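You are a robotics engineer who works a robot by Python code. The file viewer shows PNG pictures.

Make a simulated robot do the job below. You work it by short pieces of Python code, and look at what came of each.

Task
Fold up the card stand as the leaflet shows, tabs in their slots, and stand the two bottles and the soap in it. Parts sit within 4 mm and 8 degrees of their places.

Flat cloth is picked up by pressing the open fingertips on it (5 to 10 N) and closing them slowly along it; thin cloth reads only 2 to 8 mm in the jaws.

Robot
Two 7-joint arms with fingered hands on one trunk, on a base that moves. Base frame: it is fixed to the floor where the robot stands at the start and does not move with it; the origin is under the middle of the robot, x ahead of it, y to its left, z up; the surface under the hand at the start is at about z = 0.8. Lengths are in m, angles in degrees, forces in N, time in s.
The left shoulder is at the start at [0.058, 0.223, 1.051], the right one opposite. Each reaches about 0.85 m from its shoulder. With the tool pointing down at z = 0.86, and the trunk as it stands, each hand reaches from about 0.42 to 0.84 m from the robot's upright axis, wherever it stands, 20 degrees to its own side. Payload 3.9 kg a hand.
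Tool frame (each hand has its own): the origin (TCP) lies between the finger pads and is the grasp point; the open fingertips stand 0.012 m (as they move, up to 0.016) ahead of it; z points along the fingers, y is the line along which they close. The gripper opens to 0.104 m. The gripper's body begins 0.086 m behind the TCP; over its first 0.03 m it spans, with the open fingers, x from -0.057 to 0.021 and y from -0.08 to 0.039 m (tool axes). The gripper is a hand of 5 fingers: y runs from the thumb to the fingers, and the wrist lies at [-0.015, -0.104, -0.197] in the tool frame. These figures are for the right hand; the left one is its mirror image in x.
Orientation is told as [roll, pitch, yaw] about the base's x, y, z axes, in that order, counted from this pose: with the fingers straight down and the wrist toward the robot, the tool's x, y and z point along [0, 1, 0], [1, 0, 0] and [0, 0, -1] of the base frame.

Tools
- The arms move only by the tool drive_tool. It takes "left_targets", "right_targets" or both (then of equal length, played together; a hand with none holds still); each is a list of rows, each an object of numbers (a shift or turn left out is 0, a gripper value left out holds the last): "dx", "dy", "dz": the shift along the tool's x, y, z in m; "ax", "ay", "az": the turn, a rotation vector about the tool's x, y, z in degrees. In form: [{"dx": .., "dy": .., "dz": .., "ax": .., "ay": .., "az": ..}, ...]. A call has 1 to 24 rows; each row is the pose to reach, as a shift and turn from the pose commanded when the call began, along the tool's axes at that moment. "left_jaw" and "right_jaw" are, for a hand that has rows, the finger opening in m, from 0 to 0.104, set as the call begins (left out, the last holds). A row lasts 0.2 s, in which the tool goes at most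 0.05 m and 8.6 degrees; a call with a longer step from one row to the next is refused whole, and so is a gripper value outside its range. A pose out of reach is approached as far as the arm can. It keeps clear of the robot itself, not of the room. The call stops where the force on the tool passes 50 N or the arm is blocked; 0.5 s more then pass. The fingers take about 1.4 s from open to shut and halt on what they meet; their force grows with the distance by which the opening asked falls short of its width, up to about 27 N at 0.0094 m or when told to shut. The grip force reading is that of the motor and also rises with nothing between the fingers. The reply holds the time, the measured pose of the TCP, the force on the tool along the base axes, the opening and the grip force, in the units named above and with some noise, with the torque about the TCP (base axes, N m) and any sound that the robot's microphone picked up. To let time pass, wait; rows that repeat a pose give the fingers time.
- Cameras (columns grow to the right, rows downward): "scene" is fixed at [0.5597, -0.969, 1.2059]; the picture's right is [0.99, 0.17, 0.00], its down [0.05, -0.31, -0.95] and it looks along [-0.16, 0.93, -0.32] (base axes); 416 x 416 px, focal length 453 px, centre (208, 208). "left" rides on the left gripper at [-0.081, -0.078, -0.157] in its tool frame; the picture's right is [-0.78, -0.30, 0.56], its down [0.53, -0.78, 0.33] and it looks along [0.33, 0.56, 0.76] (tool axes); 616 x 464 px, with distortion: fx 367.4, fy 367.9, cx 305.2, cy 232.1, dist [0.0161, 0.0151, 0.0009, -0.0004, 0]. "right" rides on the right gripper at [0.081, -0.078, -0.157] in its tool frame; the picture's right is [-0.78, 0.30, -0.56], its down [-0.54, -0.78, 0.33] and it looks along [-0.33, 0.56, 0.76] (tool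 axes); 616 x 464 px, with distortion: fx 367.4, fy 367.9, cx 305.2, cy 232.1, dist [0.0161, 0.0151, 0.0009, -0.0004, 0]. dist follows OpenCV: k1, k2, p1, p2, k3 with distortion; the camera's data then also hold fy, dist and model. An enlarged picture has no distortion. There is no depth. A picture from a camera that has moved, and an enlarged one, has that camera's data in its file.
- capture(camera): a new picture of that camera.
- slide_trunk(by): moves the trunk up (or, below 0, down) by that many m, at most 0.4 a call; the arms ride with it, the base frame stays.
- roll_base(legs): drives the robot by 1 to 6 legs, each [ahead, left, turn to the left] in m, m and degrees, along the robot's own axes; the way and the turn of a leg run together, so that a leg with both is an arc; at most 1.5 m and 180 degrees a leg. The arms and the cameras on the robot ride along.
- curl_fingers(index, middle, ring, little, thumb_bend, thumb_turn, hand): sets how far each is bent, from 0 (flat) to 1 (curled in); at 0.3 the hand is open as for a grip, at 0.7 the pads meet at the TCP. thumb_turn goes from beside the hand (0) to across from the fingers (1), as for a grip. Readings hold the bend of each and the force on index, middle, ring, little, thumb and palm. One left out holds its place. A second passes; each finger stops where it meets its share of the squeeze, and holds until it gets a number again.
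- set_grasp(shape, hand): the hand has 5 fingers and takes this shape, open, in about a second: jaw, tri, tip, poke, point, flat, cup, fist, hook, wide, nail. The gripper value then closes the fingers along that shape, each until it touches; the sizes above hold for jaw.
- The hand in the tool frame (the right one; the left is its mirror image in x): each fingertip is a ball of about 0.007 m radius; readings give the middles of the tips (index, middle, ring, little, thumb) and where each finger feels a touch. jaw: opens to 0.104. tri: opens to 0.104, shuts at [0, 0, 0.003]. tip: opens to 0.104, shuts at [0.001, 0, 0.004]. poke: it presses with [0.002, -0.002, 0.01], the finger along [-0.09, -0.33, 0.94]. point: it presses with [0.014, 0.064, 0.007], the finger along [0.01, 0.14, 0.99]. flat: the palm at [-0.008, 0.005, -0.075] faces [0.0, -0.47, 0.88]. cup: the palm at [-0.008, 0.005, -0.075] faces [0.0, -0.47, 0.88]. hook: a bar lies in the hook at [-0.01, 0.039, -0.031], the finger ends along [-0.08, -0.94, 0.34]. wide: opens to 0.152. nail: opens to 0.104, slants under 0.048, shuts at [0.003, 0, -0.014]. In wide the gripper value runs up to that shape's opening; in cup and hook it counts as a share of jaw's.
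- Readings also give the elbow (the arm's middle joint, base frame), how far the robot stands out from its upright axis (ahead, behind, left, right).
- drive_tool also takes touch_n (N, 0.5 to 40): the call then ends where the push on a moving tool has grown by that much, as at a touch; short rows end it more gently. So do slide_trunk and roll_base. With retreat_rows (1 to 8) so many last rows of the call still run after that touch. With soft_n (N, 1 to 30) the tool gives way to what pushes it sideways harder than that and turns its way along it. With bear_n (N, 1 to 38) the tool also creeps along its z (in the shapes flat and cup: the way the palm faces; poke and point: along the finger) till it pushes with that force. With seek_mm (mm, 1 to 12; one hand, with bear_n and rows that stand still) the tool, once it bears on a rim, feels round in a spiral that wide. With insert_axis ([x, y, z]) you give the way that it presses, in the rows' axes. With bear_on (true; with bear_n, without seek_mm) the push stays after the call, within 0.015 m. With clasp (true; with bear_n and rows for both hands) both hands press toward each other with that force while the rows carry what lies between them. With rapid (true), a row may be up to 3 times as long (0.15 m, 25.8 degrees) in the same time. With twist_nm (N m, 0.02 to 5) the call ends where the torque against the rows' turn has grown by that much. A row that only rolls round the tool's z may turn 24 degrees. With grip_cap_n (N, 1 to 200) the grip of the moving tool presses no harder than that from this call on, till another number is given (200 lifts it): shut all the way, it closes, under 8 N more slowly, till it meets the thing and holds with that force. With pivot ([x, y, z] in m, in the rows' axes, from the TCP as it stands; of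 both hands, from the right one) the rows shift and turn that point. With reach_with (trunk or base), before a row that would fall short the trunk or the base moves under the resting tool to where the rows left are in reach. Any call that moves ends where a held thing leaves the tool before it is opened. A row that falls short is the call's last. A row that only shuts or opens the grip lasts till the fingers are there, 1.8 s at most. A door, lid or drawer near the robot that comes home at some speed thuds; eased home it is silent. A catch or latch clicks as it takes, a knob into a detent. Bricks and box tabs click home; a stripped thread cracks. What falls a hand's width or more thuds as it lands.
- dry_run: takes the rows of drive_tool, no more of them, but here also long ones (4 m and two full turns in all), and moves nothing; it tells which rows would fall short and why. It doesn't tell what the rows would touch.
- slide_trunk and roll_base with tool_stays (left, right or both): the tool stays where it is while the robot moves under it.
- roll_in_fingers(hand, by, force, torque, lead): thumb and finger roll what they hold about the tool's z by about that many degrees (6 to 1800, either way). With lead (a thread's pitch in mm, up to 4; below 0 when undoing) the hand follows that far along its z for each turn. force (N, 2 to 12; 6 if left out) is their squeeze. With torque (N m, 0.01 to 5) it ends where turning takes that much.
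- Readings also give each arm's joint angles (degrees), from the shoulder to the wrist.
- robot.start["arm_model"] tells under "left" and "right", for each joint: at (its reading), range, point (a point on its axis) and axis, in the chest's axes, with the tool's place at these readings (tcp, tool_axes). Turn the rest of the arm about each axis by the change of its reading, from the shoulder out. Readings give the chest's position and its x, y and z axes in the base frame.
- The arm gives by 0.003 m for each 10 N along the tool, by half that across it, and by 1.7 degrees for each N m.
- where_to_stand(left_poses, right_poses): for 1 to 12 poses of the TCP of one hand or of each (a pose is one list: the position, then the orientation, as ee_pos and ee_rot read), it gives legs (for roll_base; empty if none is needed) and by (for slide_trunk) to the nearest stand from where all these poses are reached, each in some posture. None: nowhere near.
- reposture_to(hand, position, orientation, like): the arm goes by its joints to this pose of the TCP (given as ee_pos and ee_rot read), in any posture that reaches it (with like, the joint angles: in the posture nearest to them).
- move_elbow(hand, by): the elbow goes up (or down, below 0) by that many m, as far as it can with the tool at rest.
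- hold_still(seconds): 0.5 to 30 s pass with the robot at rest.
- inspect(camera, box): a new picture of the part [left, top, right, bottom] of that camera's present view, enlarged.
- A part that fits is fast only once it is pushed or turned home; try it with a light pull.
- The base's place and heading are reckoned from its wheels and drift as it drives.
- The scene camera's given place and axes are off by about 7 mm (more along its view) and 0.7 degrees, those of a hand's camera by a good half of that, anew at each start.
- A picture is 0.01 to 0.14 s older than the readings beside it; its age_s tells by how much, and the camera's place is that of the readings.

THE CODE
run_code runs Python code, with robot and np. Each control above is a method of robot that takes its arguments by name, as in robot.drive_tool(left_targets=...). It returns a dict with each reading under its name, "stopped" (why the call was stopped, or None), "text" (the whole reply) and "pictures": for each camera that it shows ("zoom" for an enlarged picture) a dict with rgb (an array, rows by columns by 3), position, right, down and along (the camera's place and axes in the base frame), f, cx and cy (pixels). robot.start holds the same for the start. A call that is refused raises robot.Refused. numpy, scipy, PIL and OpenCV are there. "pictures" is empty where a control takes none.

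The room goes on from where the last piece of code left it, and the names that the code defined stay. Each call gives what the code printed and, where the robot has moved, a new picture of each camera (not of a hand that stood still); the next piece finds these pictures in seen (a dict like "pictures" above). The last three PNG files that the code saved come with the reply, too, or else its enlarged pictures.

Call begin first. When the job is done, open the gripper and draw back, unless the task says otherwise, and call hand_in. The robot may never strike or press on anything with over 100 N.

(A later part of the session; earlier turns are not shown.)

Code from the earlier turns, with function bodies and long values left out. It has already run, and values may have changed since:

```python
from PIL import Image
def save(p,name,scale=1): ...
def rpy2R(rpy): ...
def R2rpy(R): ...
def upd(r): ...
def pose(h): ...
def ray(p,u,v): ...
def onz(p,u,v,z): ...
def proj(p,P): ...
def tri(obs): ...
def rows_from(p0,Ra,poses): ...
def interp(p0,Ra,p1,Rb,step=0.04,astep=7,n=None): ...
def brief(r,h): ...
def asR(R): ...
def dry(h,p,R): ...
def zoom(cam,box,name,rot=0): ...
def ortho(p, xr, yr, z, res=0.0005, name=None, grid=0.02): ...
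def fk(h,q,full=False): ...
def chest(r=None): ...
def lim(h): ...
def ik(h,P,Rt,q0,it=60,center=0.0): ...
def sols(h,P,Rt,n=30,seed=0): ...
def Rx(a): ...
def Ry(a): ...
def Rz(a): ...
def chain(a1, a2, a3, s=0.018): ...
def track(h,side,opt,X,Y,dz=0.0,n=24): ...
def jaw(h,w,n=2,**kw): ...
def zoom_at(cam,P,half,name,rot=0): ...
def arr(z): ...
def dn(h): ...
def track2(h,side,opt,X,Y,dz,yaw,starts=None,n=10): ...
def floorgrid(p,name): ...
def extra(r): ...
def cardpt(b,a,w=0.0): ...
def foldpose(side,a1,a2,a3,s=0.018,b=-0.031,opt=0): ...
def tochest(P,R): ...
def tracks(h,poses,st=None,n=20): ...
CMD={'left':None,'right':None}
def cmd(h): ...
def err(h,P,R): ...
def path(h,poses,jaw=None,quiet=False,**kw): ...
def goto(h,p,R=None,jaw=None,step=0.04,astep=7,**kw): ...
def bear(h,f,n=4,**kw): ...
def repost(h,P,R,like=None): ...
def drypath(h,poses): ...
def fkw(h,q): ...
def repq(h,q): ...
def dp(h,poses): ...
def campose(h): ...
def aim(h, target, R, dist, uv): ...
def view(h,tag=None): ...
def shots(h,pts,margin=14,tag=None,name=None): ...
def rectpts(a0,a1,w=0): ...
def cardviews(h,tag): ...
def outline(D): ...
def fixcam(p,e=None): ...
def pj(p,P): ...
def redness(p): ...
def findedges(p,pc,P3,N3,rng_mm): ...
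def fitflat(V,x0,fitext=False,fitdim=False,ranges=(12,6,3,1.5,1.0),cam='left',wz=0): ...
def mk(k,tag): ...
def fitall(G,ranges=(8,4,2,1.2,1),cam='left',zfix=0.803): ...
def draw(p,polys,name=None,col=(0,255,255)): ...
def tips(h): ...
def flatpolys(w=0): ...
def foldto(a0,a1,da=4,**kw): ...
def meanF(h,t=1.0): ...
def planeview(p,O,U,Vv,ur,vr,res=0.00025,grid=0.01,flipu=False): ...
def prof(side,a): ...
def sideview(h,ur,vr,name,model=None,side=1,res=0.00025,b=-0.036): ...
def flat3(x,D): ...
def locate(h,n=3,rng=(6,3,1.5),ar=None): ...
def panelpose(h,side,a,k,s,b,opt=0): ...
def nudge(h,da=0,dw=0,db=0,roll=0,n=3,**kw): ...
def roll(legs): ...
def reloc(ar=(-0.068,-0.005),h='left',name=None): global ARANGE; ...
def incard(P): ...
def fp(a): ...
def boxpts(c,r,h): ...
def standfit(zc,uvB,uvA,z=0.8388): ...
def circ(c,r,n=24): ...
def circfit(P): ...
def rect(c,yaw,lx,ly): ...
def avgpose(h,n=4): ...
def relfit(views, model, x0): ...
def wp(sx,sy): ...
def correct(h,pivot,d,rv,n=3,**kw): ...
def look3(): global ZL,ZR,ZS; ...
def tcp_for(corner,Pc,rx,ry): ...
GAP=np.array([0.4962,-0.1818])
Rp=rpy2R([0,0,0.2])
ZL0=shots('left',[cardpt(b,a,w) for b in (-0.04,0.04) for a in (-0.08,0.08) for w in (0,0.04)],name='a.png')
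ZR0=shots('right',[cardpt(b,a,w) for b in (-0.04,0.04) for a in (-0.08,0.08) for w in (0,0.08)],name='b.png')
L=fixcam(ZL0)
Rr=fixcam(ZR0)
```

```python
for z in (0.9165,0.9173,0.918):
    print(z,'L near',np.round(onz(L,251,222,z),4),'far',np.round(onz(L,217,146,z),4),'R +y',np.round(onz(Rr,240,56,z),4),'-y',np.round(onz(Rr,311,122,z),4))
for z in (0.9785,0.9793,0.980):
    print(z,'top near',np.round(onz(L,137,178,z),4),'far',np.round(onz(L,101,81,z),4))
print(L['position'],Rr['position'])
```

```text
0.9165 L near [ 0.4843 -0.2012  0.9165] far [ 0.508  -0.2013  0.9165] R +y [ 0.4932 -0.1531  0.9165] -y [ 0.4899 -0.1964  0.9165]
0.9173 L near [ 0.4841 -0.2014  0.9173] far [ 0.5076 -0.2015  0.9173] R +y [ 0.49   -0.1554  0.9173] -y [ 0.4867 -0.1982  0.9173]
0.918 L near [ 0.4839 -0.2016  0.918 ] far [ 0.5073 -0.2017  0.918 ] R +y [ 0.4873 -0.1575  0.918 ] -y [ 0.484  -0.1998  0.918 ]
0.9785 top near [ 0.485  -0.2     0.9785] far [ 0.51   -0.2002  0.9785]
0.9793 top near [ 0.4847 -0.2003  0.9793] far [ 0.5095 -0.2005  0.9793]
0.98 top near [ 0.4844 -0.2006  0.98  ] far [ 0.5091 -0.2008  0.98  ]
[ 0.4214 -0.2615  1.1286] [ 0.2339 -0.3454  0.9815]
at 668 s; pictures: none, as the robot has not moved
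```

```python
Rp=rpy2R([0,0,1.1]) if True else None
print(Rp)
r=goto('left',[0.4957,-0.1838,0.93],Rp,step=0.015)
r=goto('left',[0.4957,-0.1838,0.902],Rp,step=0.005,touch_n=2.5)
print(r['left_finger tips'] if 'left_finger tips' in r else [k for k in r if k.startswith('left')])
pts=[[x,y,z] for x in (0.455,0.535) for y in (-0.215,-0.15) for z in (0.80,0.87)]
ZL1=shots('left',pts,4,name='a.png'); ZR1=shots('right',pts,2,name='b.png')
```

```text
[[-0.0192  0.9998  0.    ]
 [ 0.9998  0.0192  0.    ]
 [ 0.      0.     -1.    ]]
left t=669.2 pos [0.4947, -0.1816, 0.9299] err mm [-1.   2.2 -0.1] deg [0.1 0.  0.2] F [-0.9, 0.2, -1.0] T [-0.01, 0.01, 0.0] w 0.0188 ff [8.1, 9.0, 0.1, 0.0, 16.9, 0.0] q [109.  -2. -89.  82.  63. -89.  85.]
left t=671.2 pos [0.4958, -0.1823, 0.901] err mm [ 0.1  1.5 -1. ] deg [0.1 0.1 0.2] F [-0.4, -0.6, 0.7] T [0.02, 0.01, 0.01] w 0.0182 ff [7.3, 9.8, 0.0, 0.0, 16.9, 0.0] q [107.  -2. -91.  83.  60. -88.  87.]
['left_ee_pos', 'left_ee_rot', 'left_wrist_force', 'left_wrist_torque', 'left_grip_width', 'left_finger_force', 'left_shape', 'left_bend', 'left_finger forces', 'left_fingertips', 'left_touch', 'left_joint angles', 'left_elbow', "left joints allow a turn about the tool's z of"]
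at 671 s; pictures: scene, left, a.png, b.png
```

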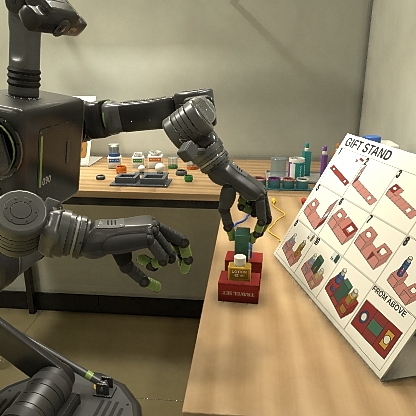

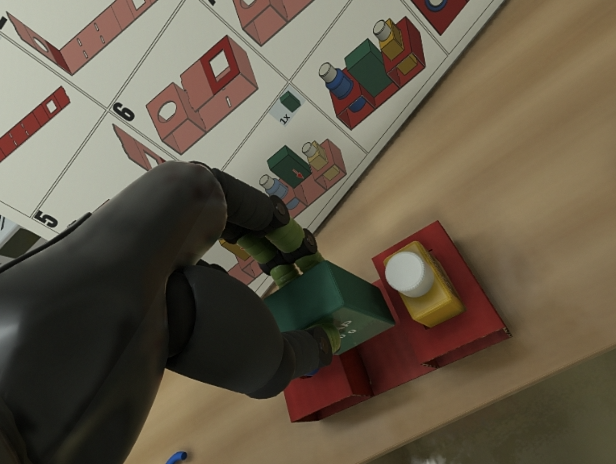

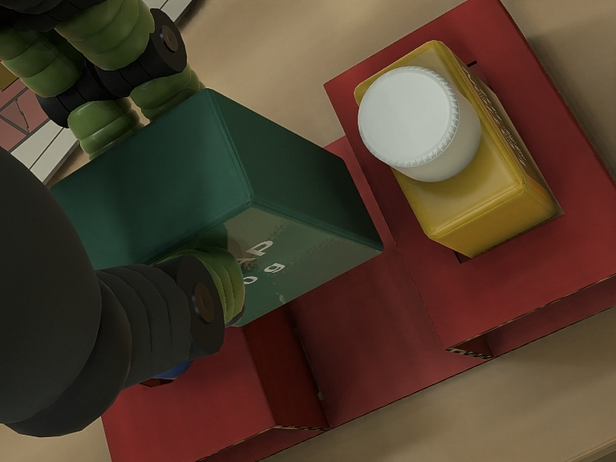

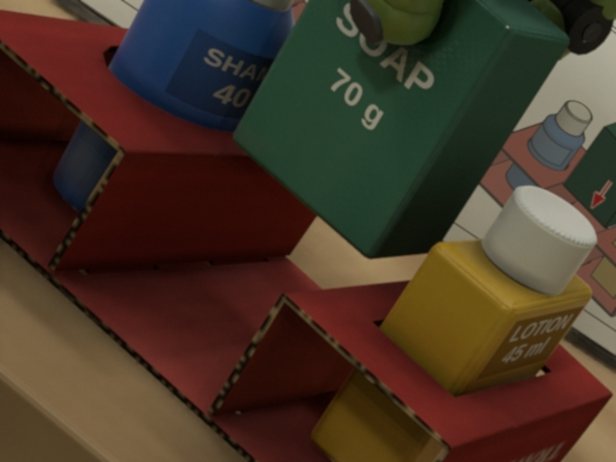

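```python
L=fixcam(ZL1); Rr=fixcam(ZR1)
X,e=tri([(L,384,250),(Rr,368,257)]); print(X,e)
print('Bnear',tri([(L,445,348),(Rr,284,295)]),'Anear',tri([(L,277,427),(Rr,122,152)]))
z=X[2]
print('L soap',np.round(onz(L,384,250,z),4),np.round(onz(L,343,158,z),4),'B edge',np.round(onz(L,445,348,.8388),4),np.round(onz(L,323,85,.8388),4),'A',np.round(onz(L,277,427,.8388),4))
for z in (z-0.001,z,z+0.001):
  print('R soap',z,np.round(onz(Rr,234,140,z),4),np.round(onz(Rr,368,257,z),4),'A',np.round(onz(Rr,122,152,.8388),4),'B',np.round(onz(Rr,284,295,.8388),4))
print(avgpose('left'))
r=robot.hold_still(seconds=0.5); print(r['left_fingertips'])
```

```text
[ 0.4832 -0.2045  0.8458] [0.0005943437601657401, 0.000594343760165761]
Bnear (array([ 0.4602, -0.2062,  0.838 ]), [0.0004700495491435922, 0.000470049549143526]) Anear (array([ 0.4587, -0.1602,  0.8381]), [0.0008207773012177354, 0.0008207773012176832])
L soap [ 0.4834 -0.2051  0.8458] [ 0.5079 -0.2049  0.8458] B edge [ 0.4602 -0.2069  0.8388] [ 0.5313 -0.2058  0.8388] A [ 0.4589 -0.1614  0.8388]
R soap 0.8447887892277384 [ 0.4834 -0.1616  0.8448] [ 0.4849 -0.2029  0.8448] A [ 0.4576 -0.1602  0.8388] B [ 0.4588 -0.2065  0.8388]
R soap 0.8457887892277384 [ 0.4816 -0.1629  0.8458] [ 0.4831 -0.2039  0.8458] A [ 0.4576 -0.1602  0.8388] B [ 0.4588 -0.2065  0.8388]
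R soap 0.8467887892277384 [ 0.4797 -0.1643  0.8468] [ 0.4812 -0.205   0.8468] A [ 0.4576 -0.1602  0.8388] B [ 0.4588 -0.2065  0.8388]
[ 0.4963 -0.1823  0.9019]
[[-0.0087, 0.017, 0.0038], [0.0077, 0.0164, 0.0048], [0.024, -0.0043, -0.0649], [0.0376, -0.005, -0.0706], [0.0007, -0.0192, 0.0032]]
at 674 s; pictures: scene
```

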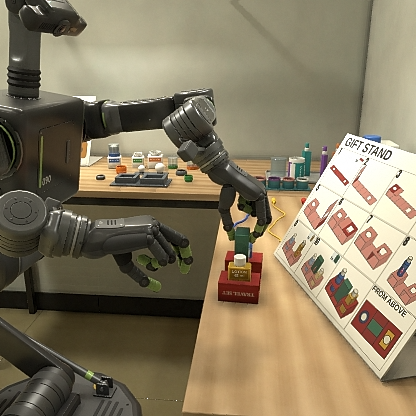

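```python
r0=meanF('left',1.0)
r=goto('left',[0.4957,-0.1834,0.891],Rp,step=0.0012,touch_n=2.0)
r1=meanF('left',1.0)
ZL1=shots('left',pts,4,name='a.png'); ZR1=shots('right',pts,2,name='b.png')
print(pose('left')[0])
```

```text
meanF [0.16, 0.04, -0.71] T [0.04, 0.0, -0.01] touch [[-0.0084, 0.0114, 0.0039], [0.0087, 0.0119, 0.0046], None, None, [0.0004, -0.0142, 0.0032]] other [0.17, -0.06, 0.17] 
left t=677.1 pos [0.4973, -0.1819, 0.8912] err mm [1.6 1.5 0.2] deg [0.1 0.1 0.2] F [0.0, 0.3, -1.4] T [0.0, 0.0, 0.02] w 0.0182 ff [7.3, 9.7, 0.1, 0.1, 16.9, 0.0] q [106.  -2. -91.  84.  60. -87.  87.]
meanF [0.07, -0.16, -0.48] T [-0.03, 0.02, 0.01] touch [[-0.0086, 0.0119, 0.0044], [0.0081, 0.0126, 0.0039], None, None, [0.0002, -0.0136, 0.0027]] other [0.15, 0.03, 0.13] 
[ 0.4972 -0.182   0.8914]
at 678 s; pictures: scene, left, a.png, b.png
```

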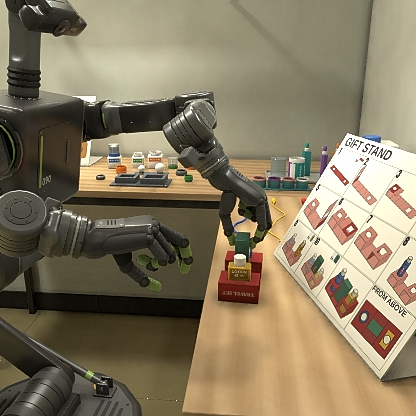

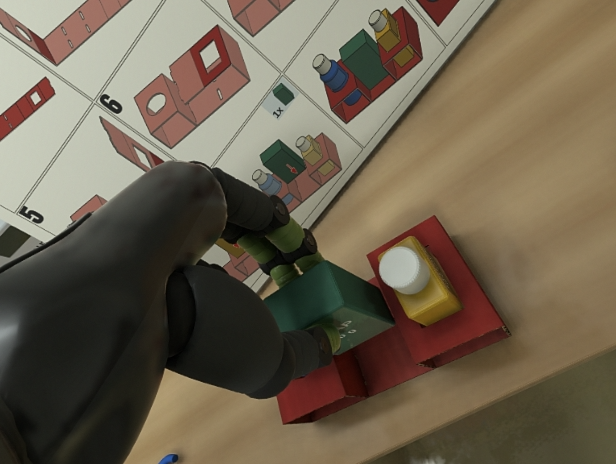

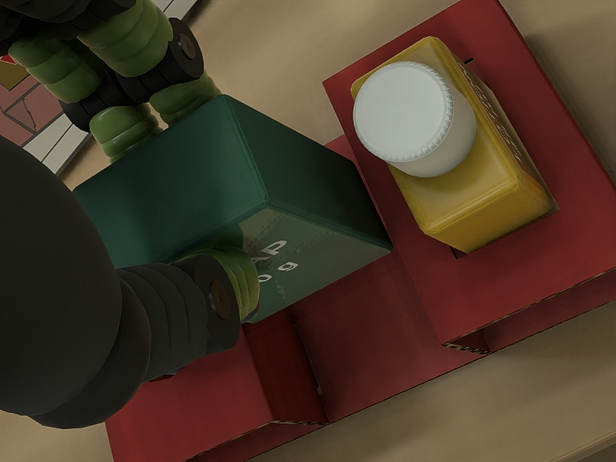

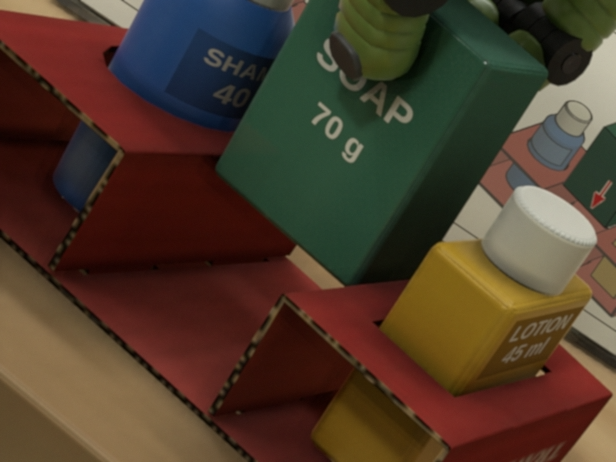

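```python
r=goto('left',[0.4947,-0.1836,0.866],Rp,step=0.002,touch_n=2.5)
r1=meanF('left',1.0)
ZL1=shots('left',pts,4,name='a.png'); ZR1=shots('right',pts,2,name='b.png')
print(pose('left')[0])
```

```text
left t=681.0 pos [0.4957, -0.1819, 0.8663] err mm [1.  1.7 0.3] deg [0.1 0.1 0.2] F [0.3, -0.4, -0.8] T [0.0, 0.01, -0.01] w 0.0175 ff [7.3, 9.9, 0.0, 0.0, 17.1, 0.0] q [104.  -2. -94.  84.  58. -85.  89.]
meanF [-0.32, -0.26, -0.8] T [-0.01, -0.02, 0.03] touch [[-0.0094, 0.0116, 0.0039], [0.008, 0.0119, 0.0039], None, None, [0.0, -0.0146, 0.0034]] other [-0.18, -0.13, 0.02] 
[ 0.4958 -0.1819  0.8665]
at 682 s; pictures: scene, left, a.png, b.png
```

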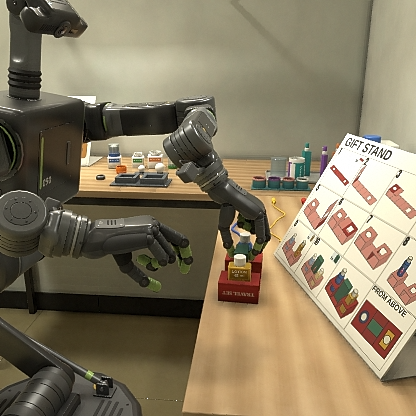

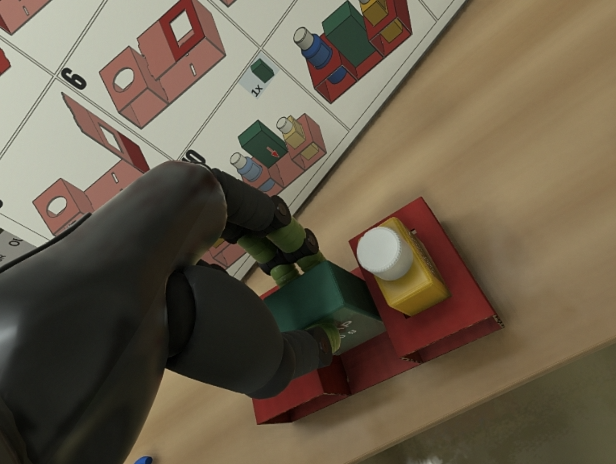

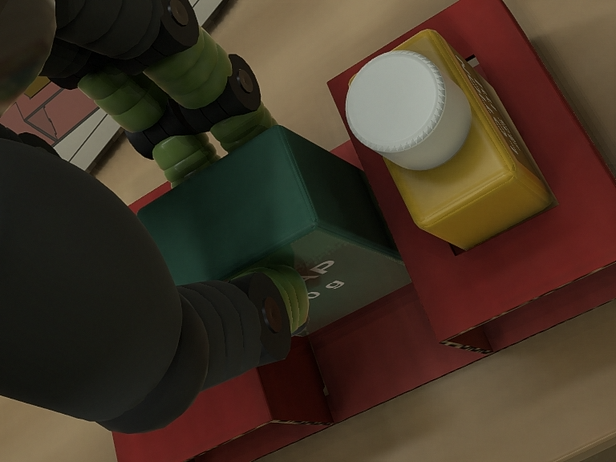

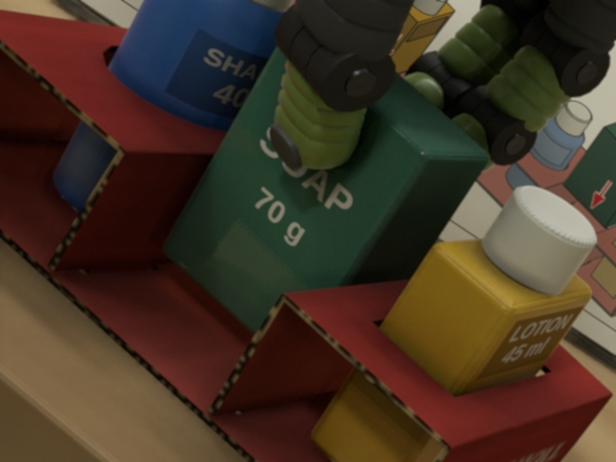

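```python
L=fixcam(ZL1); Rr=fixcam(ZR1)
for z in (0.870,0.871,0.872):
    a=onz(L,317,226,z); b=onz(L,276,125,z); print(z,np.round(a,4),np.round(b,4),np.round((a+b)/2,4),np.linalg.norm(a-b))
a=onz(L,441,342,.8388); b=onz(L,327,82,.8388); print(a,b,(a+b)/2)
r=goto('left',[0.4947,-0.1836,0.856],Rp,step=0.001,touch_n=2.0)
r1=meanF('left',1.0)
ZL1=shots('left',pts,4,name='a.png'); ZR1=shots('right',pts,2,name='b.png')
print(pose('left')[0])
```

```text
0.87 [ 0.4851 -0.2033  0.87  ] [ 0.5109 -0.2024  0.87  ] [ 0.498  -0.2028  0.87  ] 0.025766645296738073
0.871 [ 0.4847 -0.2037  0.871 ] [ 0.5103 -0.2028  0.871 ] [ 0.4975 -0.2033  0.871 ] 0.02559635525226935
0.872 [ 0.4843 -0.2042  0.872 ] [ 0.5097 -0.2032  0.872 ] [ 0.497  -0.2037  0.872 ] 0.025426065207800455
[ 0.4609 -0.2085  0.8388] [ 0.5322 -0.2073  0.8388] [ 0.4965 -0.2079  0.8388]
  >> stopped in row 10 (left hand): the force on the tool changed by as much as was asked; the commanded pose now lies on the row's line, as far along as the tool got
left t=684.5 pos [0.495, -0.1831, 0.8591] err mm [0.3 0.5 3.1] deg [0.1 0.1 0.2] F [0.9, 1.4, 1.3] T [0.01, 0.01, -0.04] w 0.0175 ff [7.6, 9.6, 0.1, 0.0, 17.4, 0.0] q [101.  -2. -91.  84.  55. -87.  88.]
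meanF [-0.32, 0.5, 1.21] T [-0.02, 0.01, -0.01] touch [[-0.0086, 0.0114, 0.0037], [0.008, 0.0119, 0.0031], None, None, [-0.0011, -0.0146, 0.0034]] other [0.04, -0.08, 0.0] 
[ 0.495  -0.1831  0.8591]
at 686 s; pictures: scene, left, a.png, b.png
```

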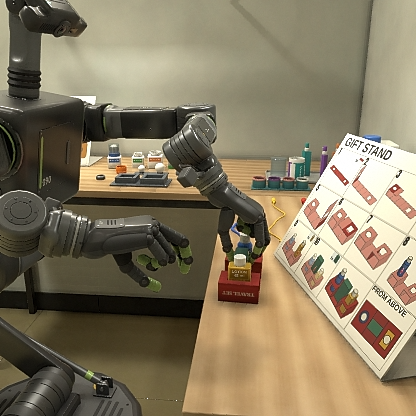

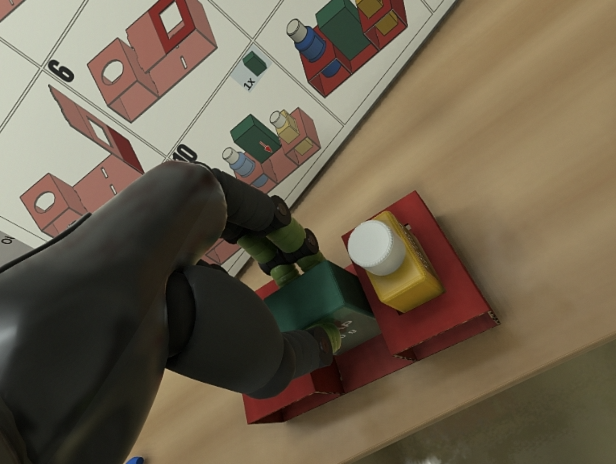

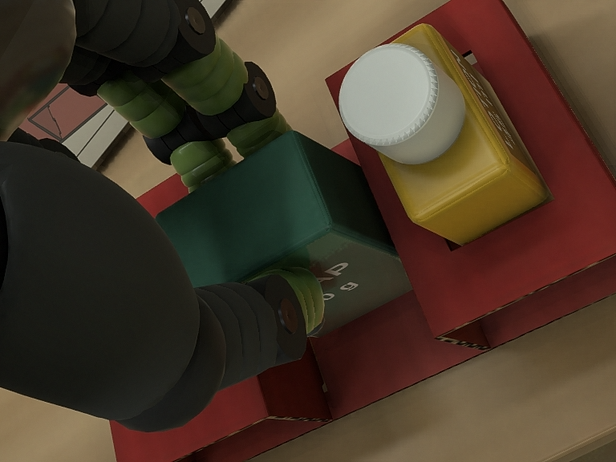

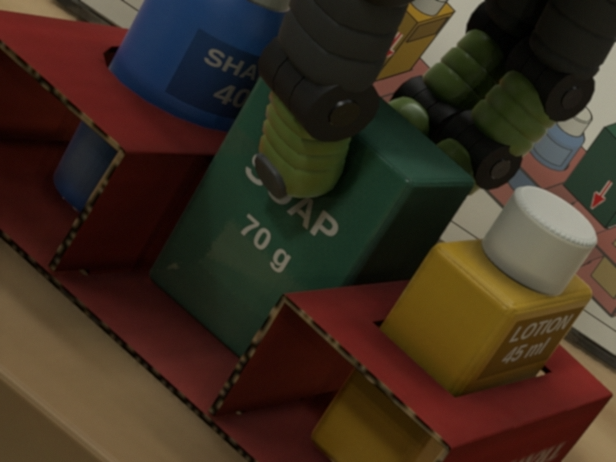

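```python
r=jaw('left',0.027,3); print(extra(r), r['left_grip_width'], r['left_finger forces'])
r=jaw('left',0.042,3); print(extra(r), r['left_grip_width'], r['left_finger forces'], r['left_fingertips'])
ZR1=shots('right',pts,2,name='c.png')
if max(r['left_finger forces'])<0.8:
    p0,Ra=cmd('left')
    r=goto('left',p0+[0,0,0.03],Ra,step=0.004,touch_n=3)
    if not r['stopped']:
        r=goto('left',p0+[0,0,0.09],Ra,step=0.015)
allp=[[x,y,z] for x in (0.455,0.535) for y in (-0.258,-0.108) for z in (0.80,0.88)]
ZL1=shots('left',allp,2,name='a.png'); ZR1=shots('right',allp,2,name='b.png')
```

```text
0.0266 [0.1, 0.0, 0.0, 0.1, 0.2, 0.0]
 0.0395 [0.1, 0.0, 0.0, 0.0, 0.0, 0.0] [[-0.0089, 0.0275, 0.0042], [0.0076, 0.0286, 0.0039], [0.0253, -0.0073, -0.0559], [0.0366, -0.0084, -0.0619], [0.0, -0.0277, 0.0028]]
left t=690.6 pos [0.4951, -0.1813, 0.8897] err mm [0.  1.9 0.9] deg [0. 0. 0.] F [-1.1, -0.9, -0.5] T [-0.01, 0.02, 0.01] w 0.0395 ff [0.0, 0.1, 0.0, 0.0, 0.0, 0.0] q [103.  -2. -89.  84.  57. -89.  86.]
left t=691.8 pos [0.495, -0.1825, 0.9499] err mm [-0.1  0.7  1.1] deg [0. 0. 0.] F [0.1, 0.4, 0.8] T [0.01, 0.01, -0.03] w 0.0395 ff [0.0, 0.0, 0.1, 0.0, 0.1, 0.1] q [111.  -2. -87.  82.  64. -90.  84.]
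at 692 s; pictures: scene, left, c.png, a.png, b.png
```

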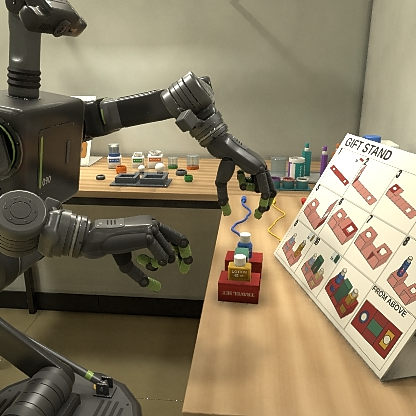

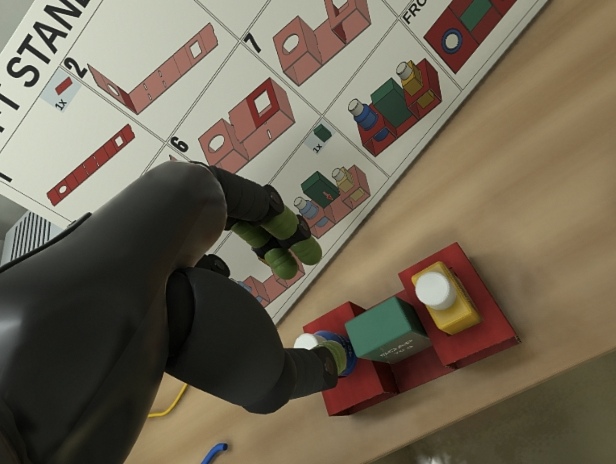

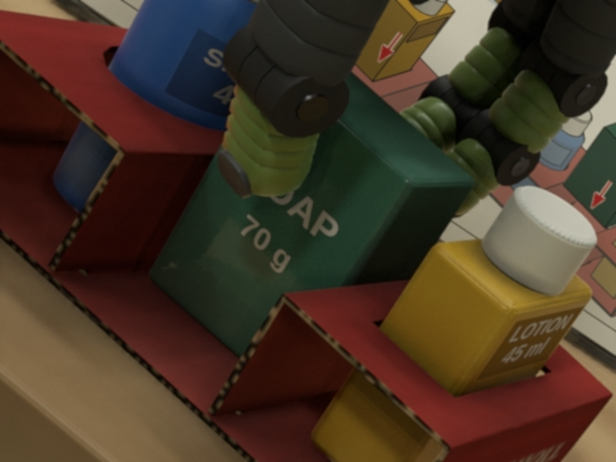

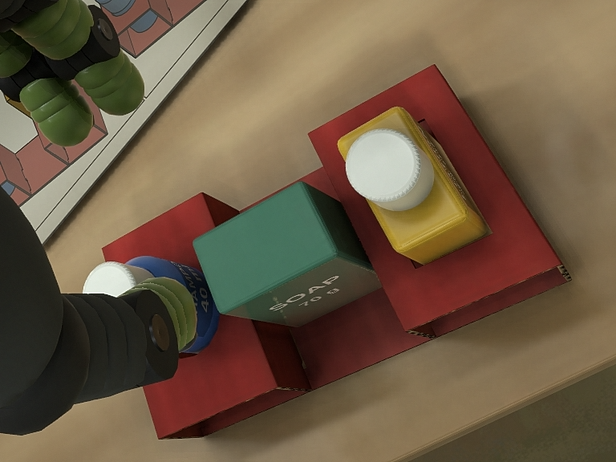

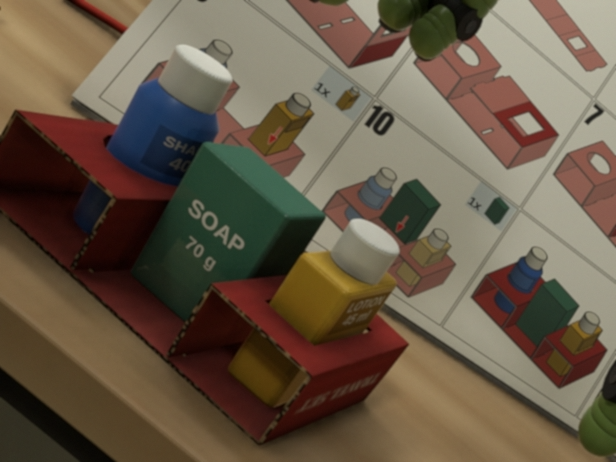

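```python
r=goto('left',[0.49,-0.13,0.975],Rp,step=0.02)
ZL2=shots('left',allp,2,name='a.png')
ZR2=shots('right',allp,2,name='b.png')
z=zoom_at('scene',np.array([0.495,-0.183,0.84]),48,'c.png')
```

```text
left t=692.9 pos [0.4897, -0.1291, 0.9745] err mm [-0.3  0.9 -0.5] deg [-0.   0.   0.2] F [0.0, 0.6, -1.5] T [0.01, 0.0, 0.02] w 0.0395 ff [0.0, 0.0, 0.0, 0.0, 0.0, 0.1] q [112.   7. -85.  91.  66. -92.  83.]
at 693 s; pictures: scene, left, a.png, b.png, c.png
```

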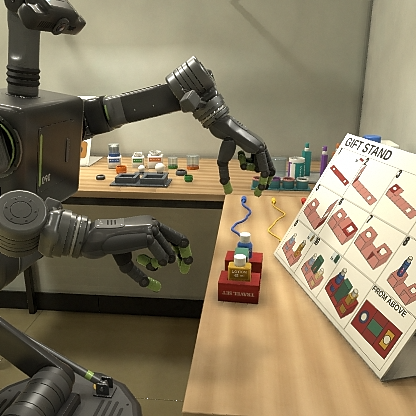

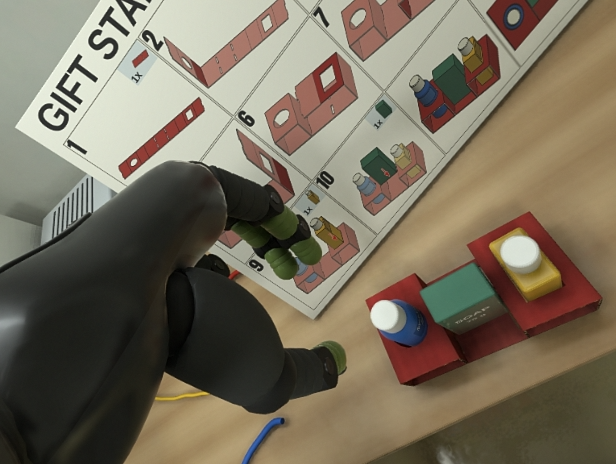

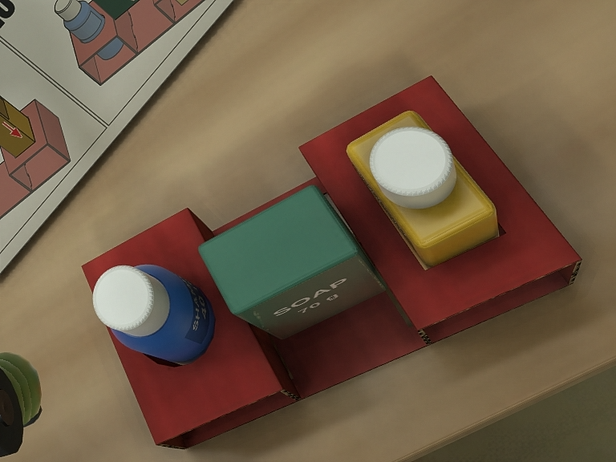

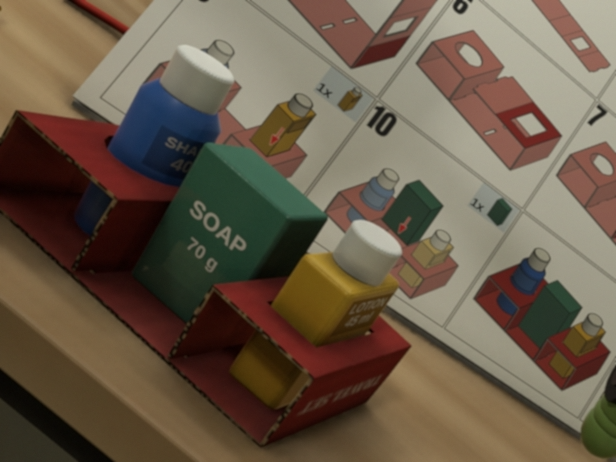

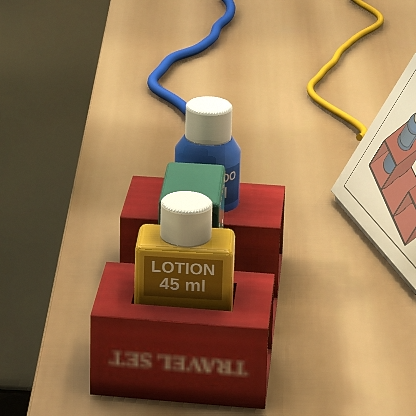

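```python
L=fixcam(ZL2); Rr=fixcam(ZR2)
PA,PB=standfit(L,[(299,148),(430,75),(582,259),(418,331)],[(82,266),(187,208),(280,389),(158,446)])
C=(PA.mean(0)+PB.mean(0))/2; print('centre',C)
print('soap corner tri',tri([(L,236,316),(Rr,203,143)]),tri([(L,358,249),(Rr,278,211)]))
S=np.array([onz(L,*uv,0.864) for uv in [(198,247),(311,184),(358,249),(236,316)]]); print('soap',S.mean(0)-C,[round(float(np.linalg.norm(S[i]-S[i-1]))*1000,1) for i in range(4)])
d=(S[0]+S[3])-(S[1]+S[2]); print('soap yaw',np.degrees(np.arctan2(-d[0],d[1])))
X,e=tri([(L,410,161),(Rr,376,237)]); print('lotion cap',X,X-PB.mean(0),e)
X,e=tri([(L,123,298),(Rr,205,62)]); print('blue cap',X,X-PA.mean(0),e)
zA=shots('right',[[0.455,-0.165,0.80],[0.455,-0.15,0.82],[0.50,-0.165,0.80],[0.49,-0.15,0.81]],8,name='a.png')
zB=shots('right',[[0.455,-0.215,0.80],[0.455,-0.2,0.82],[0.50,-0.215,0.80],[0.49,-0.2,0.81]],8,name='b.png')
zC=shots('left',[[0.455,-0.215,0.80],[0.455,-0.15,0.80],[0.49,-0.215,0.80],[0.49,-0.15,0.80]],8,name='c.png')
```

```text
B [ 0.4975 -0.2298  0.8388] [71.0, 48.2, 71.4, 48.6]
A [ 0.4962 -0.1359  0.8388] [71.6, 47.9, 70.8, 47.1]
dist 0.09387314125832924 yaw 0.786678171023453
centre [ 0.4968 -0.1829  0.8388]
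soap corner tri (array([ 0.4812, -0.1622,  0.8671]), [0.0008673566713669833, 0.0008673566713670722]) (array([ 0.4826, -0.2021,  0.8671]), [0.0030290841524940543, 0.0030290841524941697])
soap [-0.0004  0.0001  0.0252] [25.8, 41.6, 24.7, 42.3]
soap yaw 3.044862352426319
lotion cap [ 0.4972 -0.2292  0.8791] [-0.0003  0.0006  0.0403] [0.00044837252446998095, 0.0004483725244699695]
blue cap [ 0.4962 -0.1358  0.886 ] [0.     0.0001 0.0472] [0.0010289619293872222, 0.001028961929387217]
at 693 s; pictures: a.png, b.png, c.png
```

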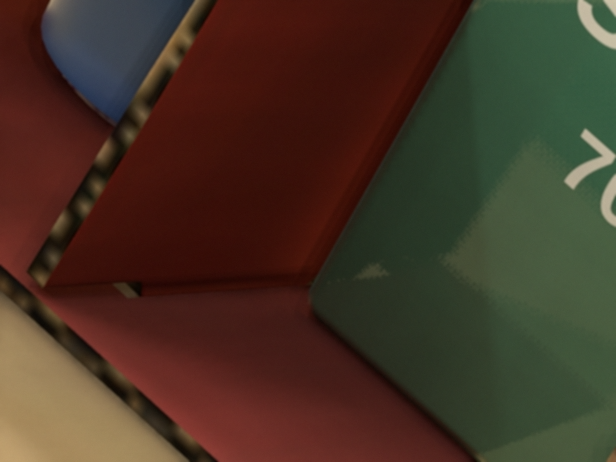

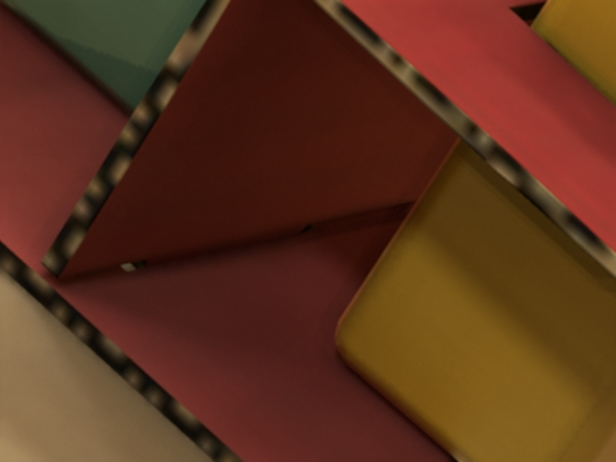

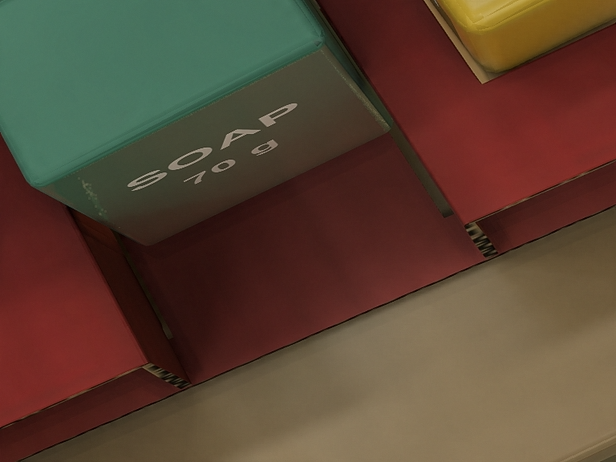

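```python
pl=cmd('left'); pr=cmd('right')
print(dp('left',[(np.array([0.45,-0.05,1.02]),pl[1])]))
print(dp('right',[(np.array([0.35,-0.40,0.95]),pr[1])]))
r=goto('left',[0.45,-0.05,1.02],pl[1],step=0.02)
r=goto('right',[0.35,-0.40,0.95],pr[1],step=0.02)
r=jaw('left',0.09,3); r=jaw('right',0.09,3)
r=upd(robot.hold_still(seconds=5)); print(extra(r), r['left_grip_width'], r['right_grip_width'])
s0=robot.start['pictures']['scene']['rgb']; s1=robot.capture(camera='scene')['pictures']['scene']['rgb']
Image.fromarray(np.hstack([s0,s1])).resize((1664,832),Image.LANCZOS).save('a.png')
ZL3=shots('left',allp,4,name='b.png')
z=zoom('scene',[270,130,416,385],'c.png')
```

```text
every row is in reach
left fingertips at the last pose, as now bent (base frame): [[0.478, -0.057, 1.016], [0.477, -0.04, 1.016], [0.442, -0.024, 1.076], [0.441, -0.012, 1.082], [0.422, -0.049, 1.017]]
{'stopped': None, 'text': 'every row is in reach\nleft fingertips at the last pose, as now bent (base frame): [[0.478, -0.057, 1.016], [0.477, -0.04, 1.016], [0.442, -0.024, 1.076], [0.441, -0.012, 1.082], [0.422, -0.049, 1.017]]', 'every row is in reach': '', 'left fingertips at the last pose, as now bent (base frame)': [[0.478, -0.057, 1.016], [0.477, -0.04, 1.016], [0.442, -0.024, 1.076], [0.441, -0.012, 1.082], [0.422, -0.049, 1.017]], 'pictures': {}}
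every row is in reach
right fingertips at the last pose, as now bent (base frame): [[0.369, -0.384, 0.961], [0.376, -0.401, 0.961], [0.326, -0.438, 0.991], [0.326, -0.451, 0.996], [0.333, -0.41, 0.933]]
{'stopped': None, 'text': 'every row is in reach\nright fingertips at the last pose, as now bent (base frame): [[0.369, -0.384, 0.961], [0.376, -0.401, 0.961], [0.326, -0.438, 0.991], [0.326, -0.451, 0.996], [0.333, -0.41, 0.933]]', 'every row is in reach': '', 'right fingertips at the last pose, as now bent (base frame)': [[0.369, -0.384, 0.961], [0.376, -0.401, 0.961], [0.326, -0.438, 0.991], [0.326, -0.451, 0.996], [0.333, -0.41, 0.933]], 'pictures': {}}
Traceback (most recent call last):
  File "code139", line 4, in <module>
    r=goto('left',[0.45,-0.05,1.02],pl[1],step=0.02)
  File "code28", line 27, in goto
    return path(h,interp(p0,Ra,np.array(p,float),Rb,step,astep),jaw,**kw)
  File "code28", line 13, in path
    r=upd(robot.drive_tool(**a,**kw))
  File "code2", line 9, in upd
    if 'left_ee_pos' in r: S['last']=r
                           ~^^^^^^^^
IndexError: only integers, slices (`:`), ellipsis (`...`), numpy.newaxis (`None`) and integer or boolean arrays are valid indices
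at 695 s; pictures: scene, left
```

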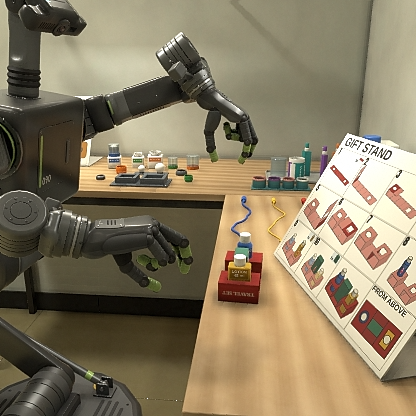

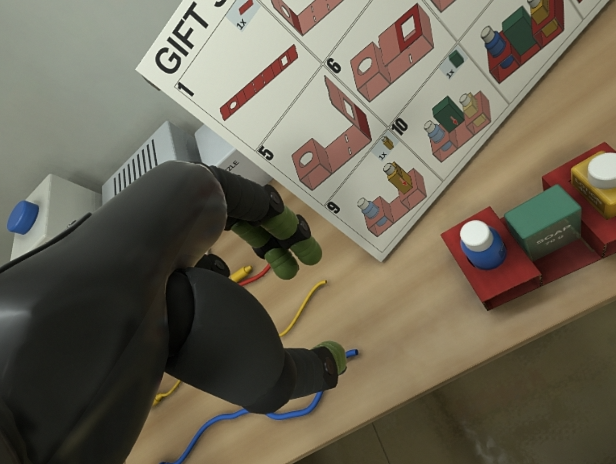

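```python
S={}; upd(robot.hold_still(seconds=0.5)); CMD['left']=None
print(pose('left')[0],pose('right')[0])
r=goto('right',[0.35,-0.40,0.95],pr[1],step=0.02)
r=jaw('left',0.09,3); r=jaw('right',0.09,3)
r=upd(robot.hold_still(seconds=5)); print(extra(r), r['left_grip_width'], r['right_grip_width'])
s0=robot.start['pictures']['scene']['rgb']; s1=robot.capture(camera='scene')['pictures']['scene']['rgb']
Image.fromarray(np.hstack([s0,s1]).astype('uint8')).resize((1664,832),Image.LANCZOS).save('a.png')
ZR3=shots('right',allp,4,name='b.png')
z=zoom('scene',[270,130,416,385],'c.png')
```

```text
[ 0.4483 -0.0483  1.0194] [ 0.4008 -0.362   0.9001]
right t=697.5 pos [0.3504, -0.4012, 0.9503] err mm [ 0.4 -1.2  0.3] deg [-0.1 -0.2  0.2] F [0.5, -0.6, 0.1] T [0.02, -0.01, 0.0] w 0.0357 ff [0.0, 0.0, 0.0, 0.0, 0.1, 0.0] q [ 64. 122. -68. 140.  76.   2.  19.]
 0.0913 0.0916
at 705 s; pictures: scene, right, left, a.png, b.png, c.png
```

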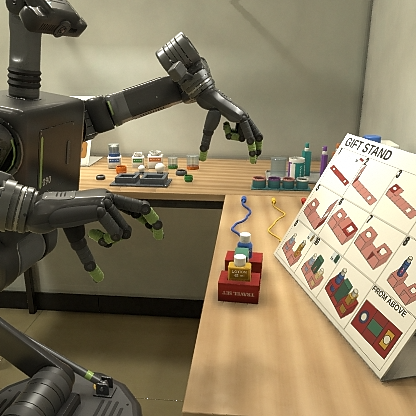

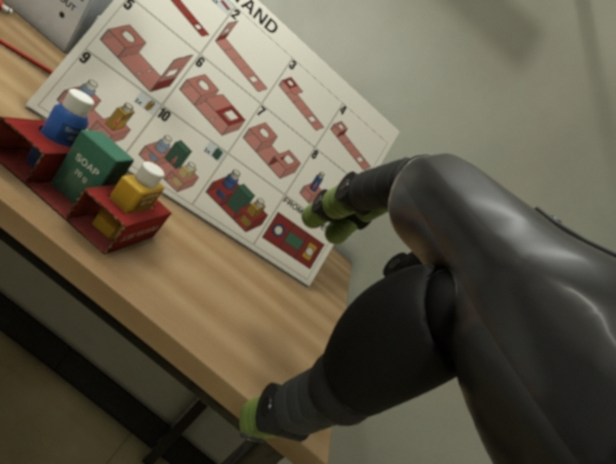

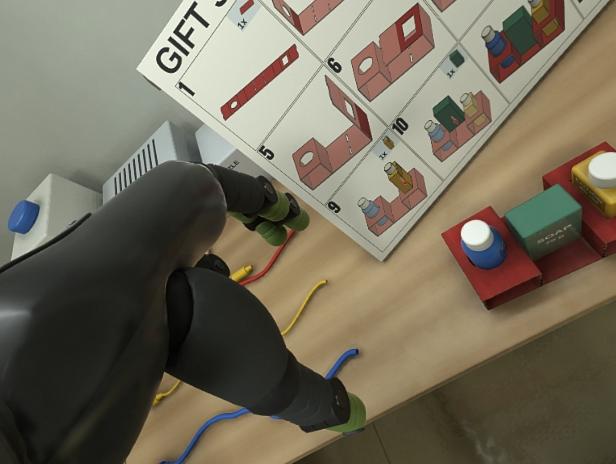

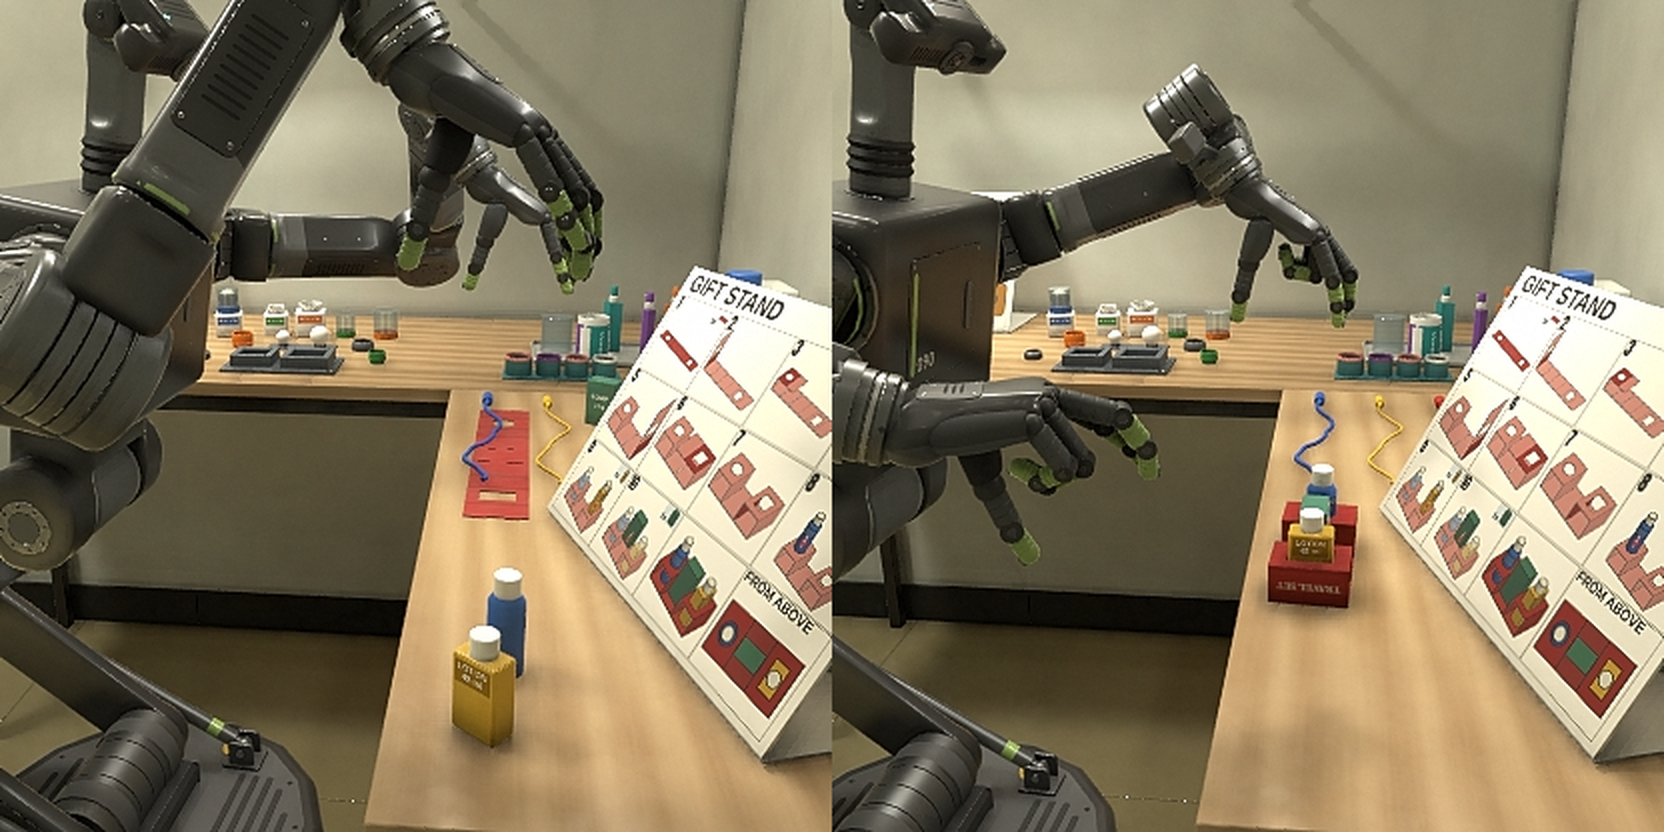

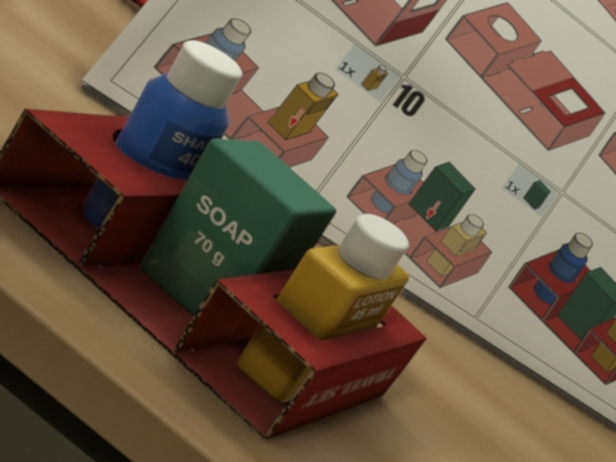

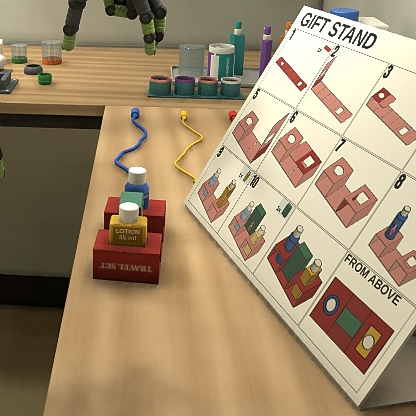

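Request:
hand_in()

```text
Handed in.
```

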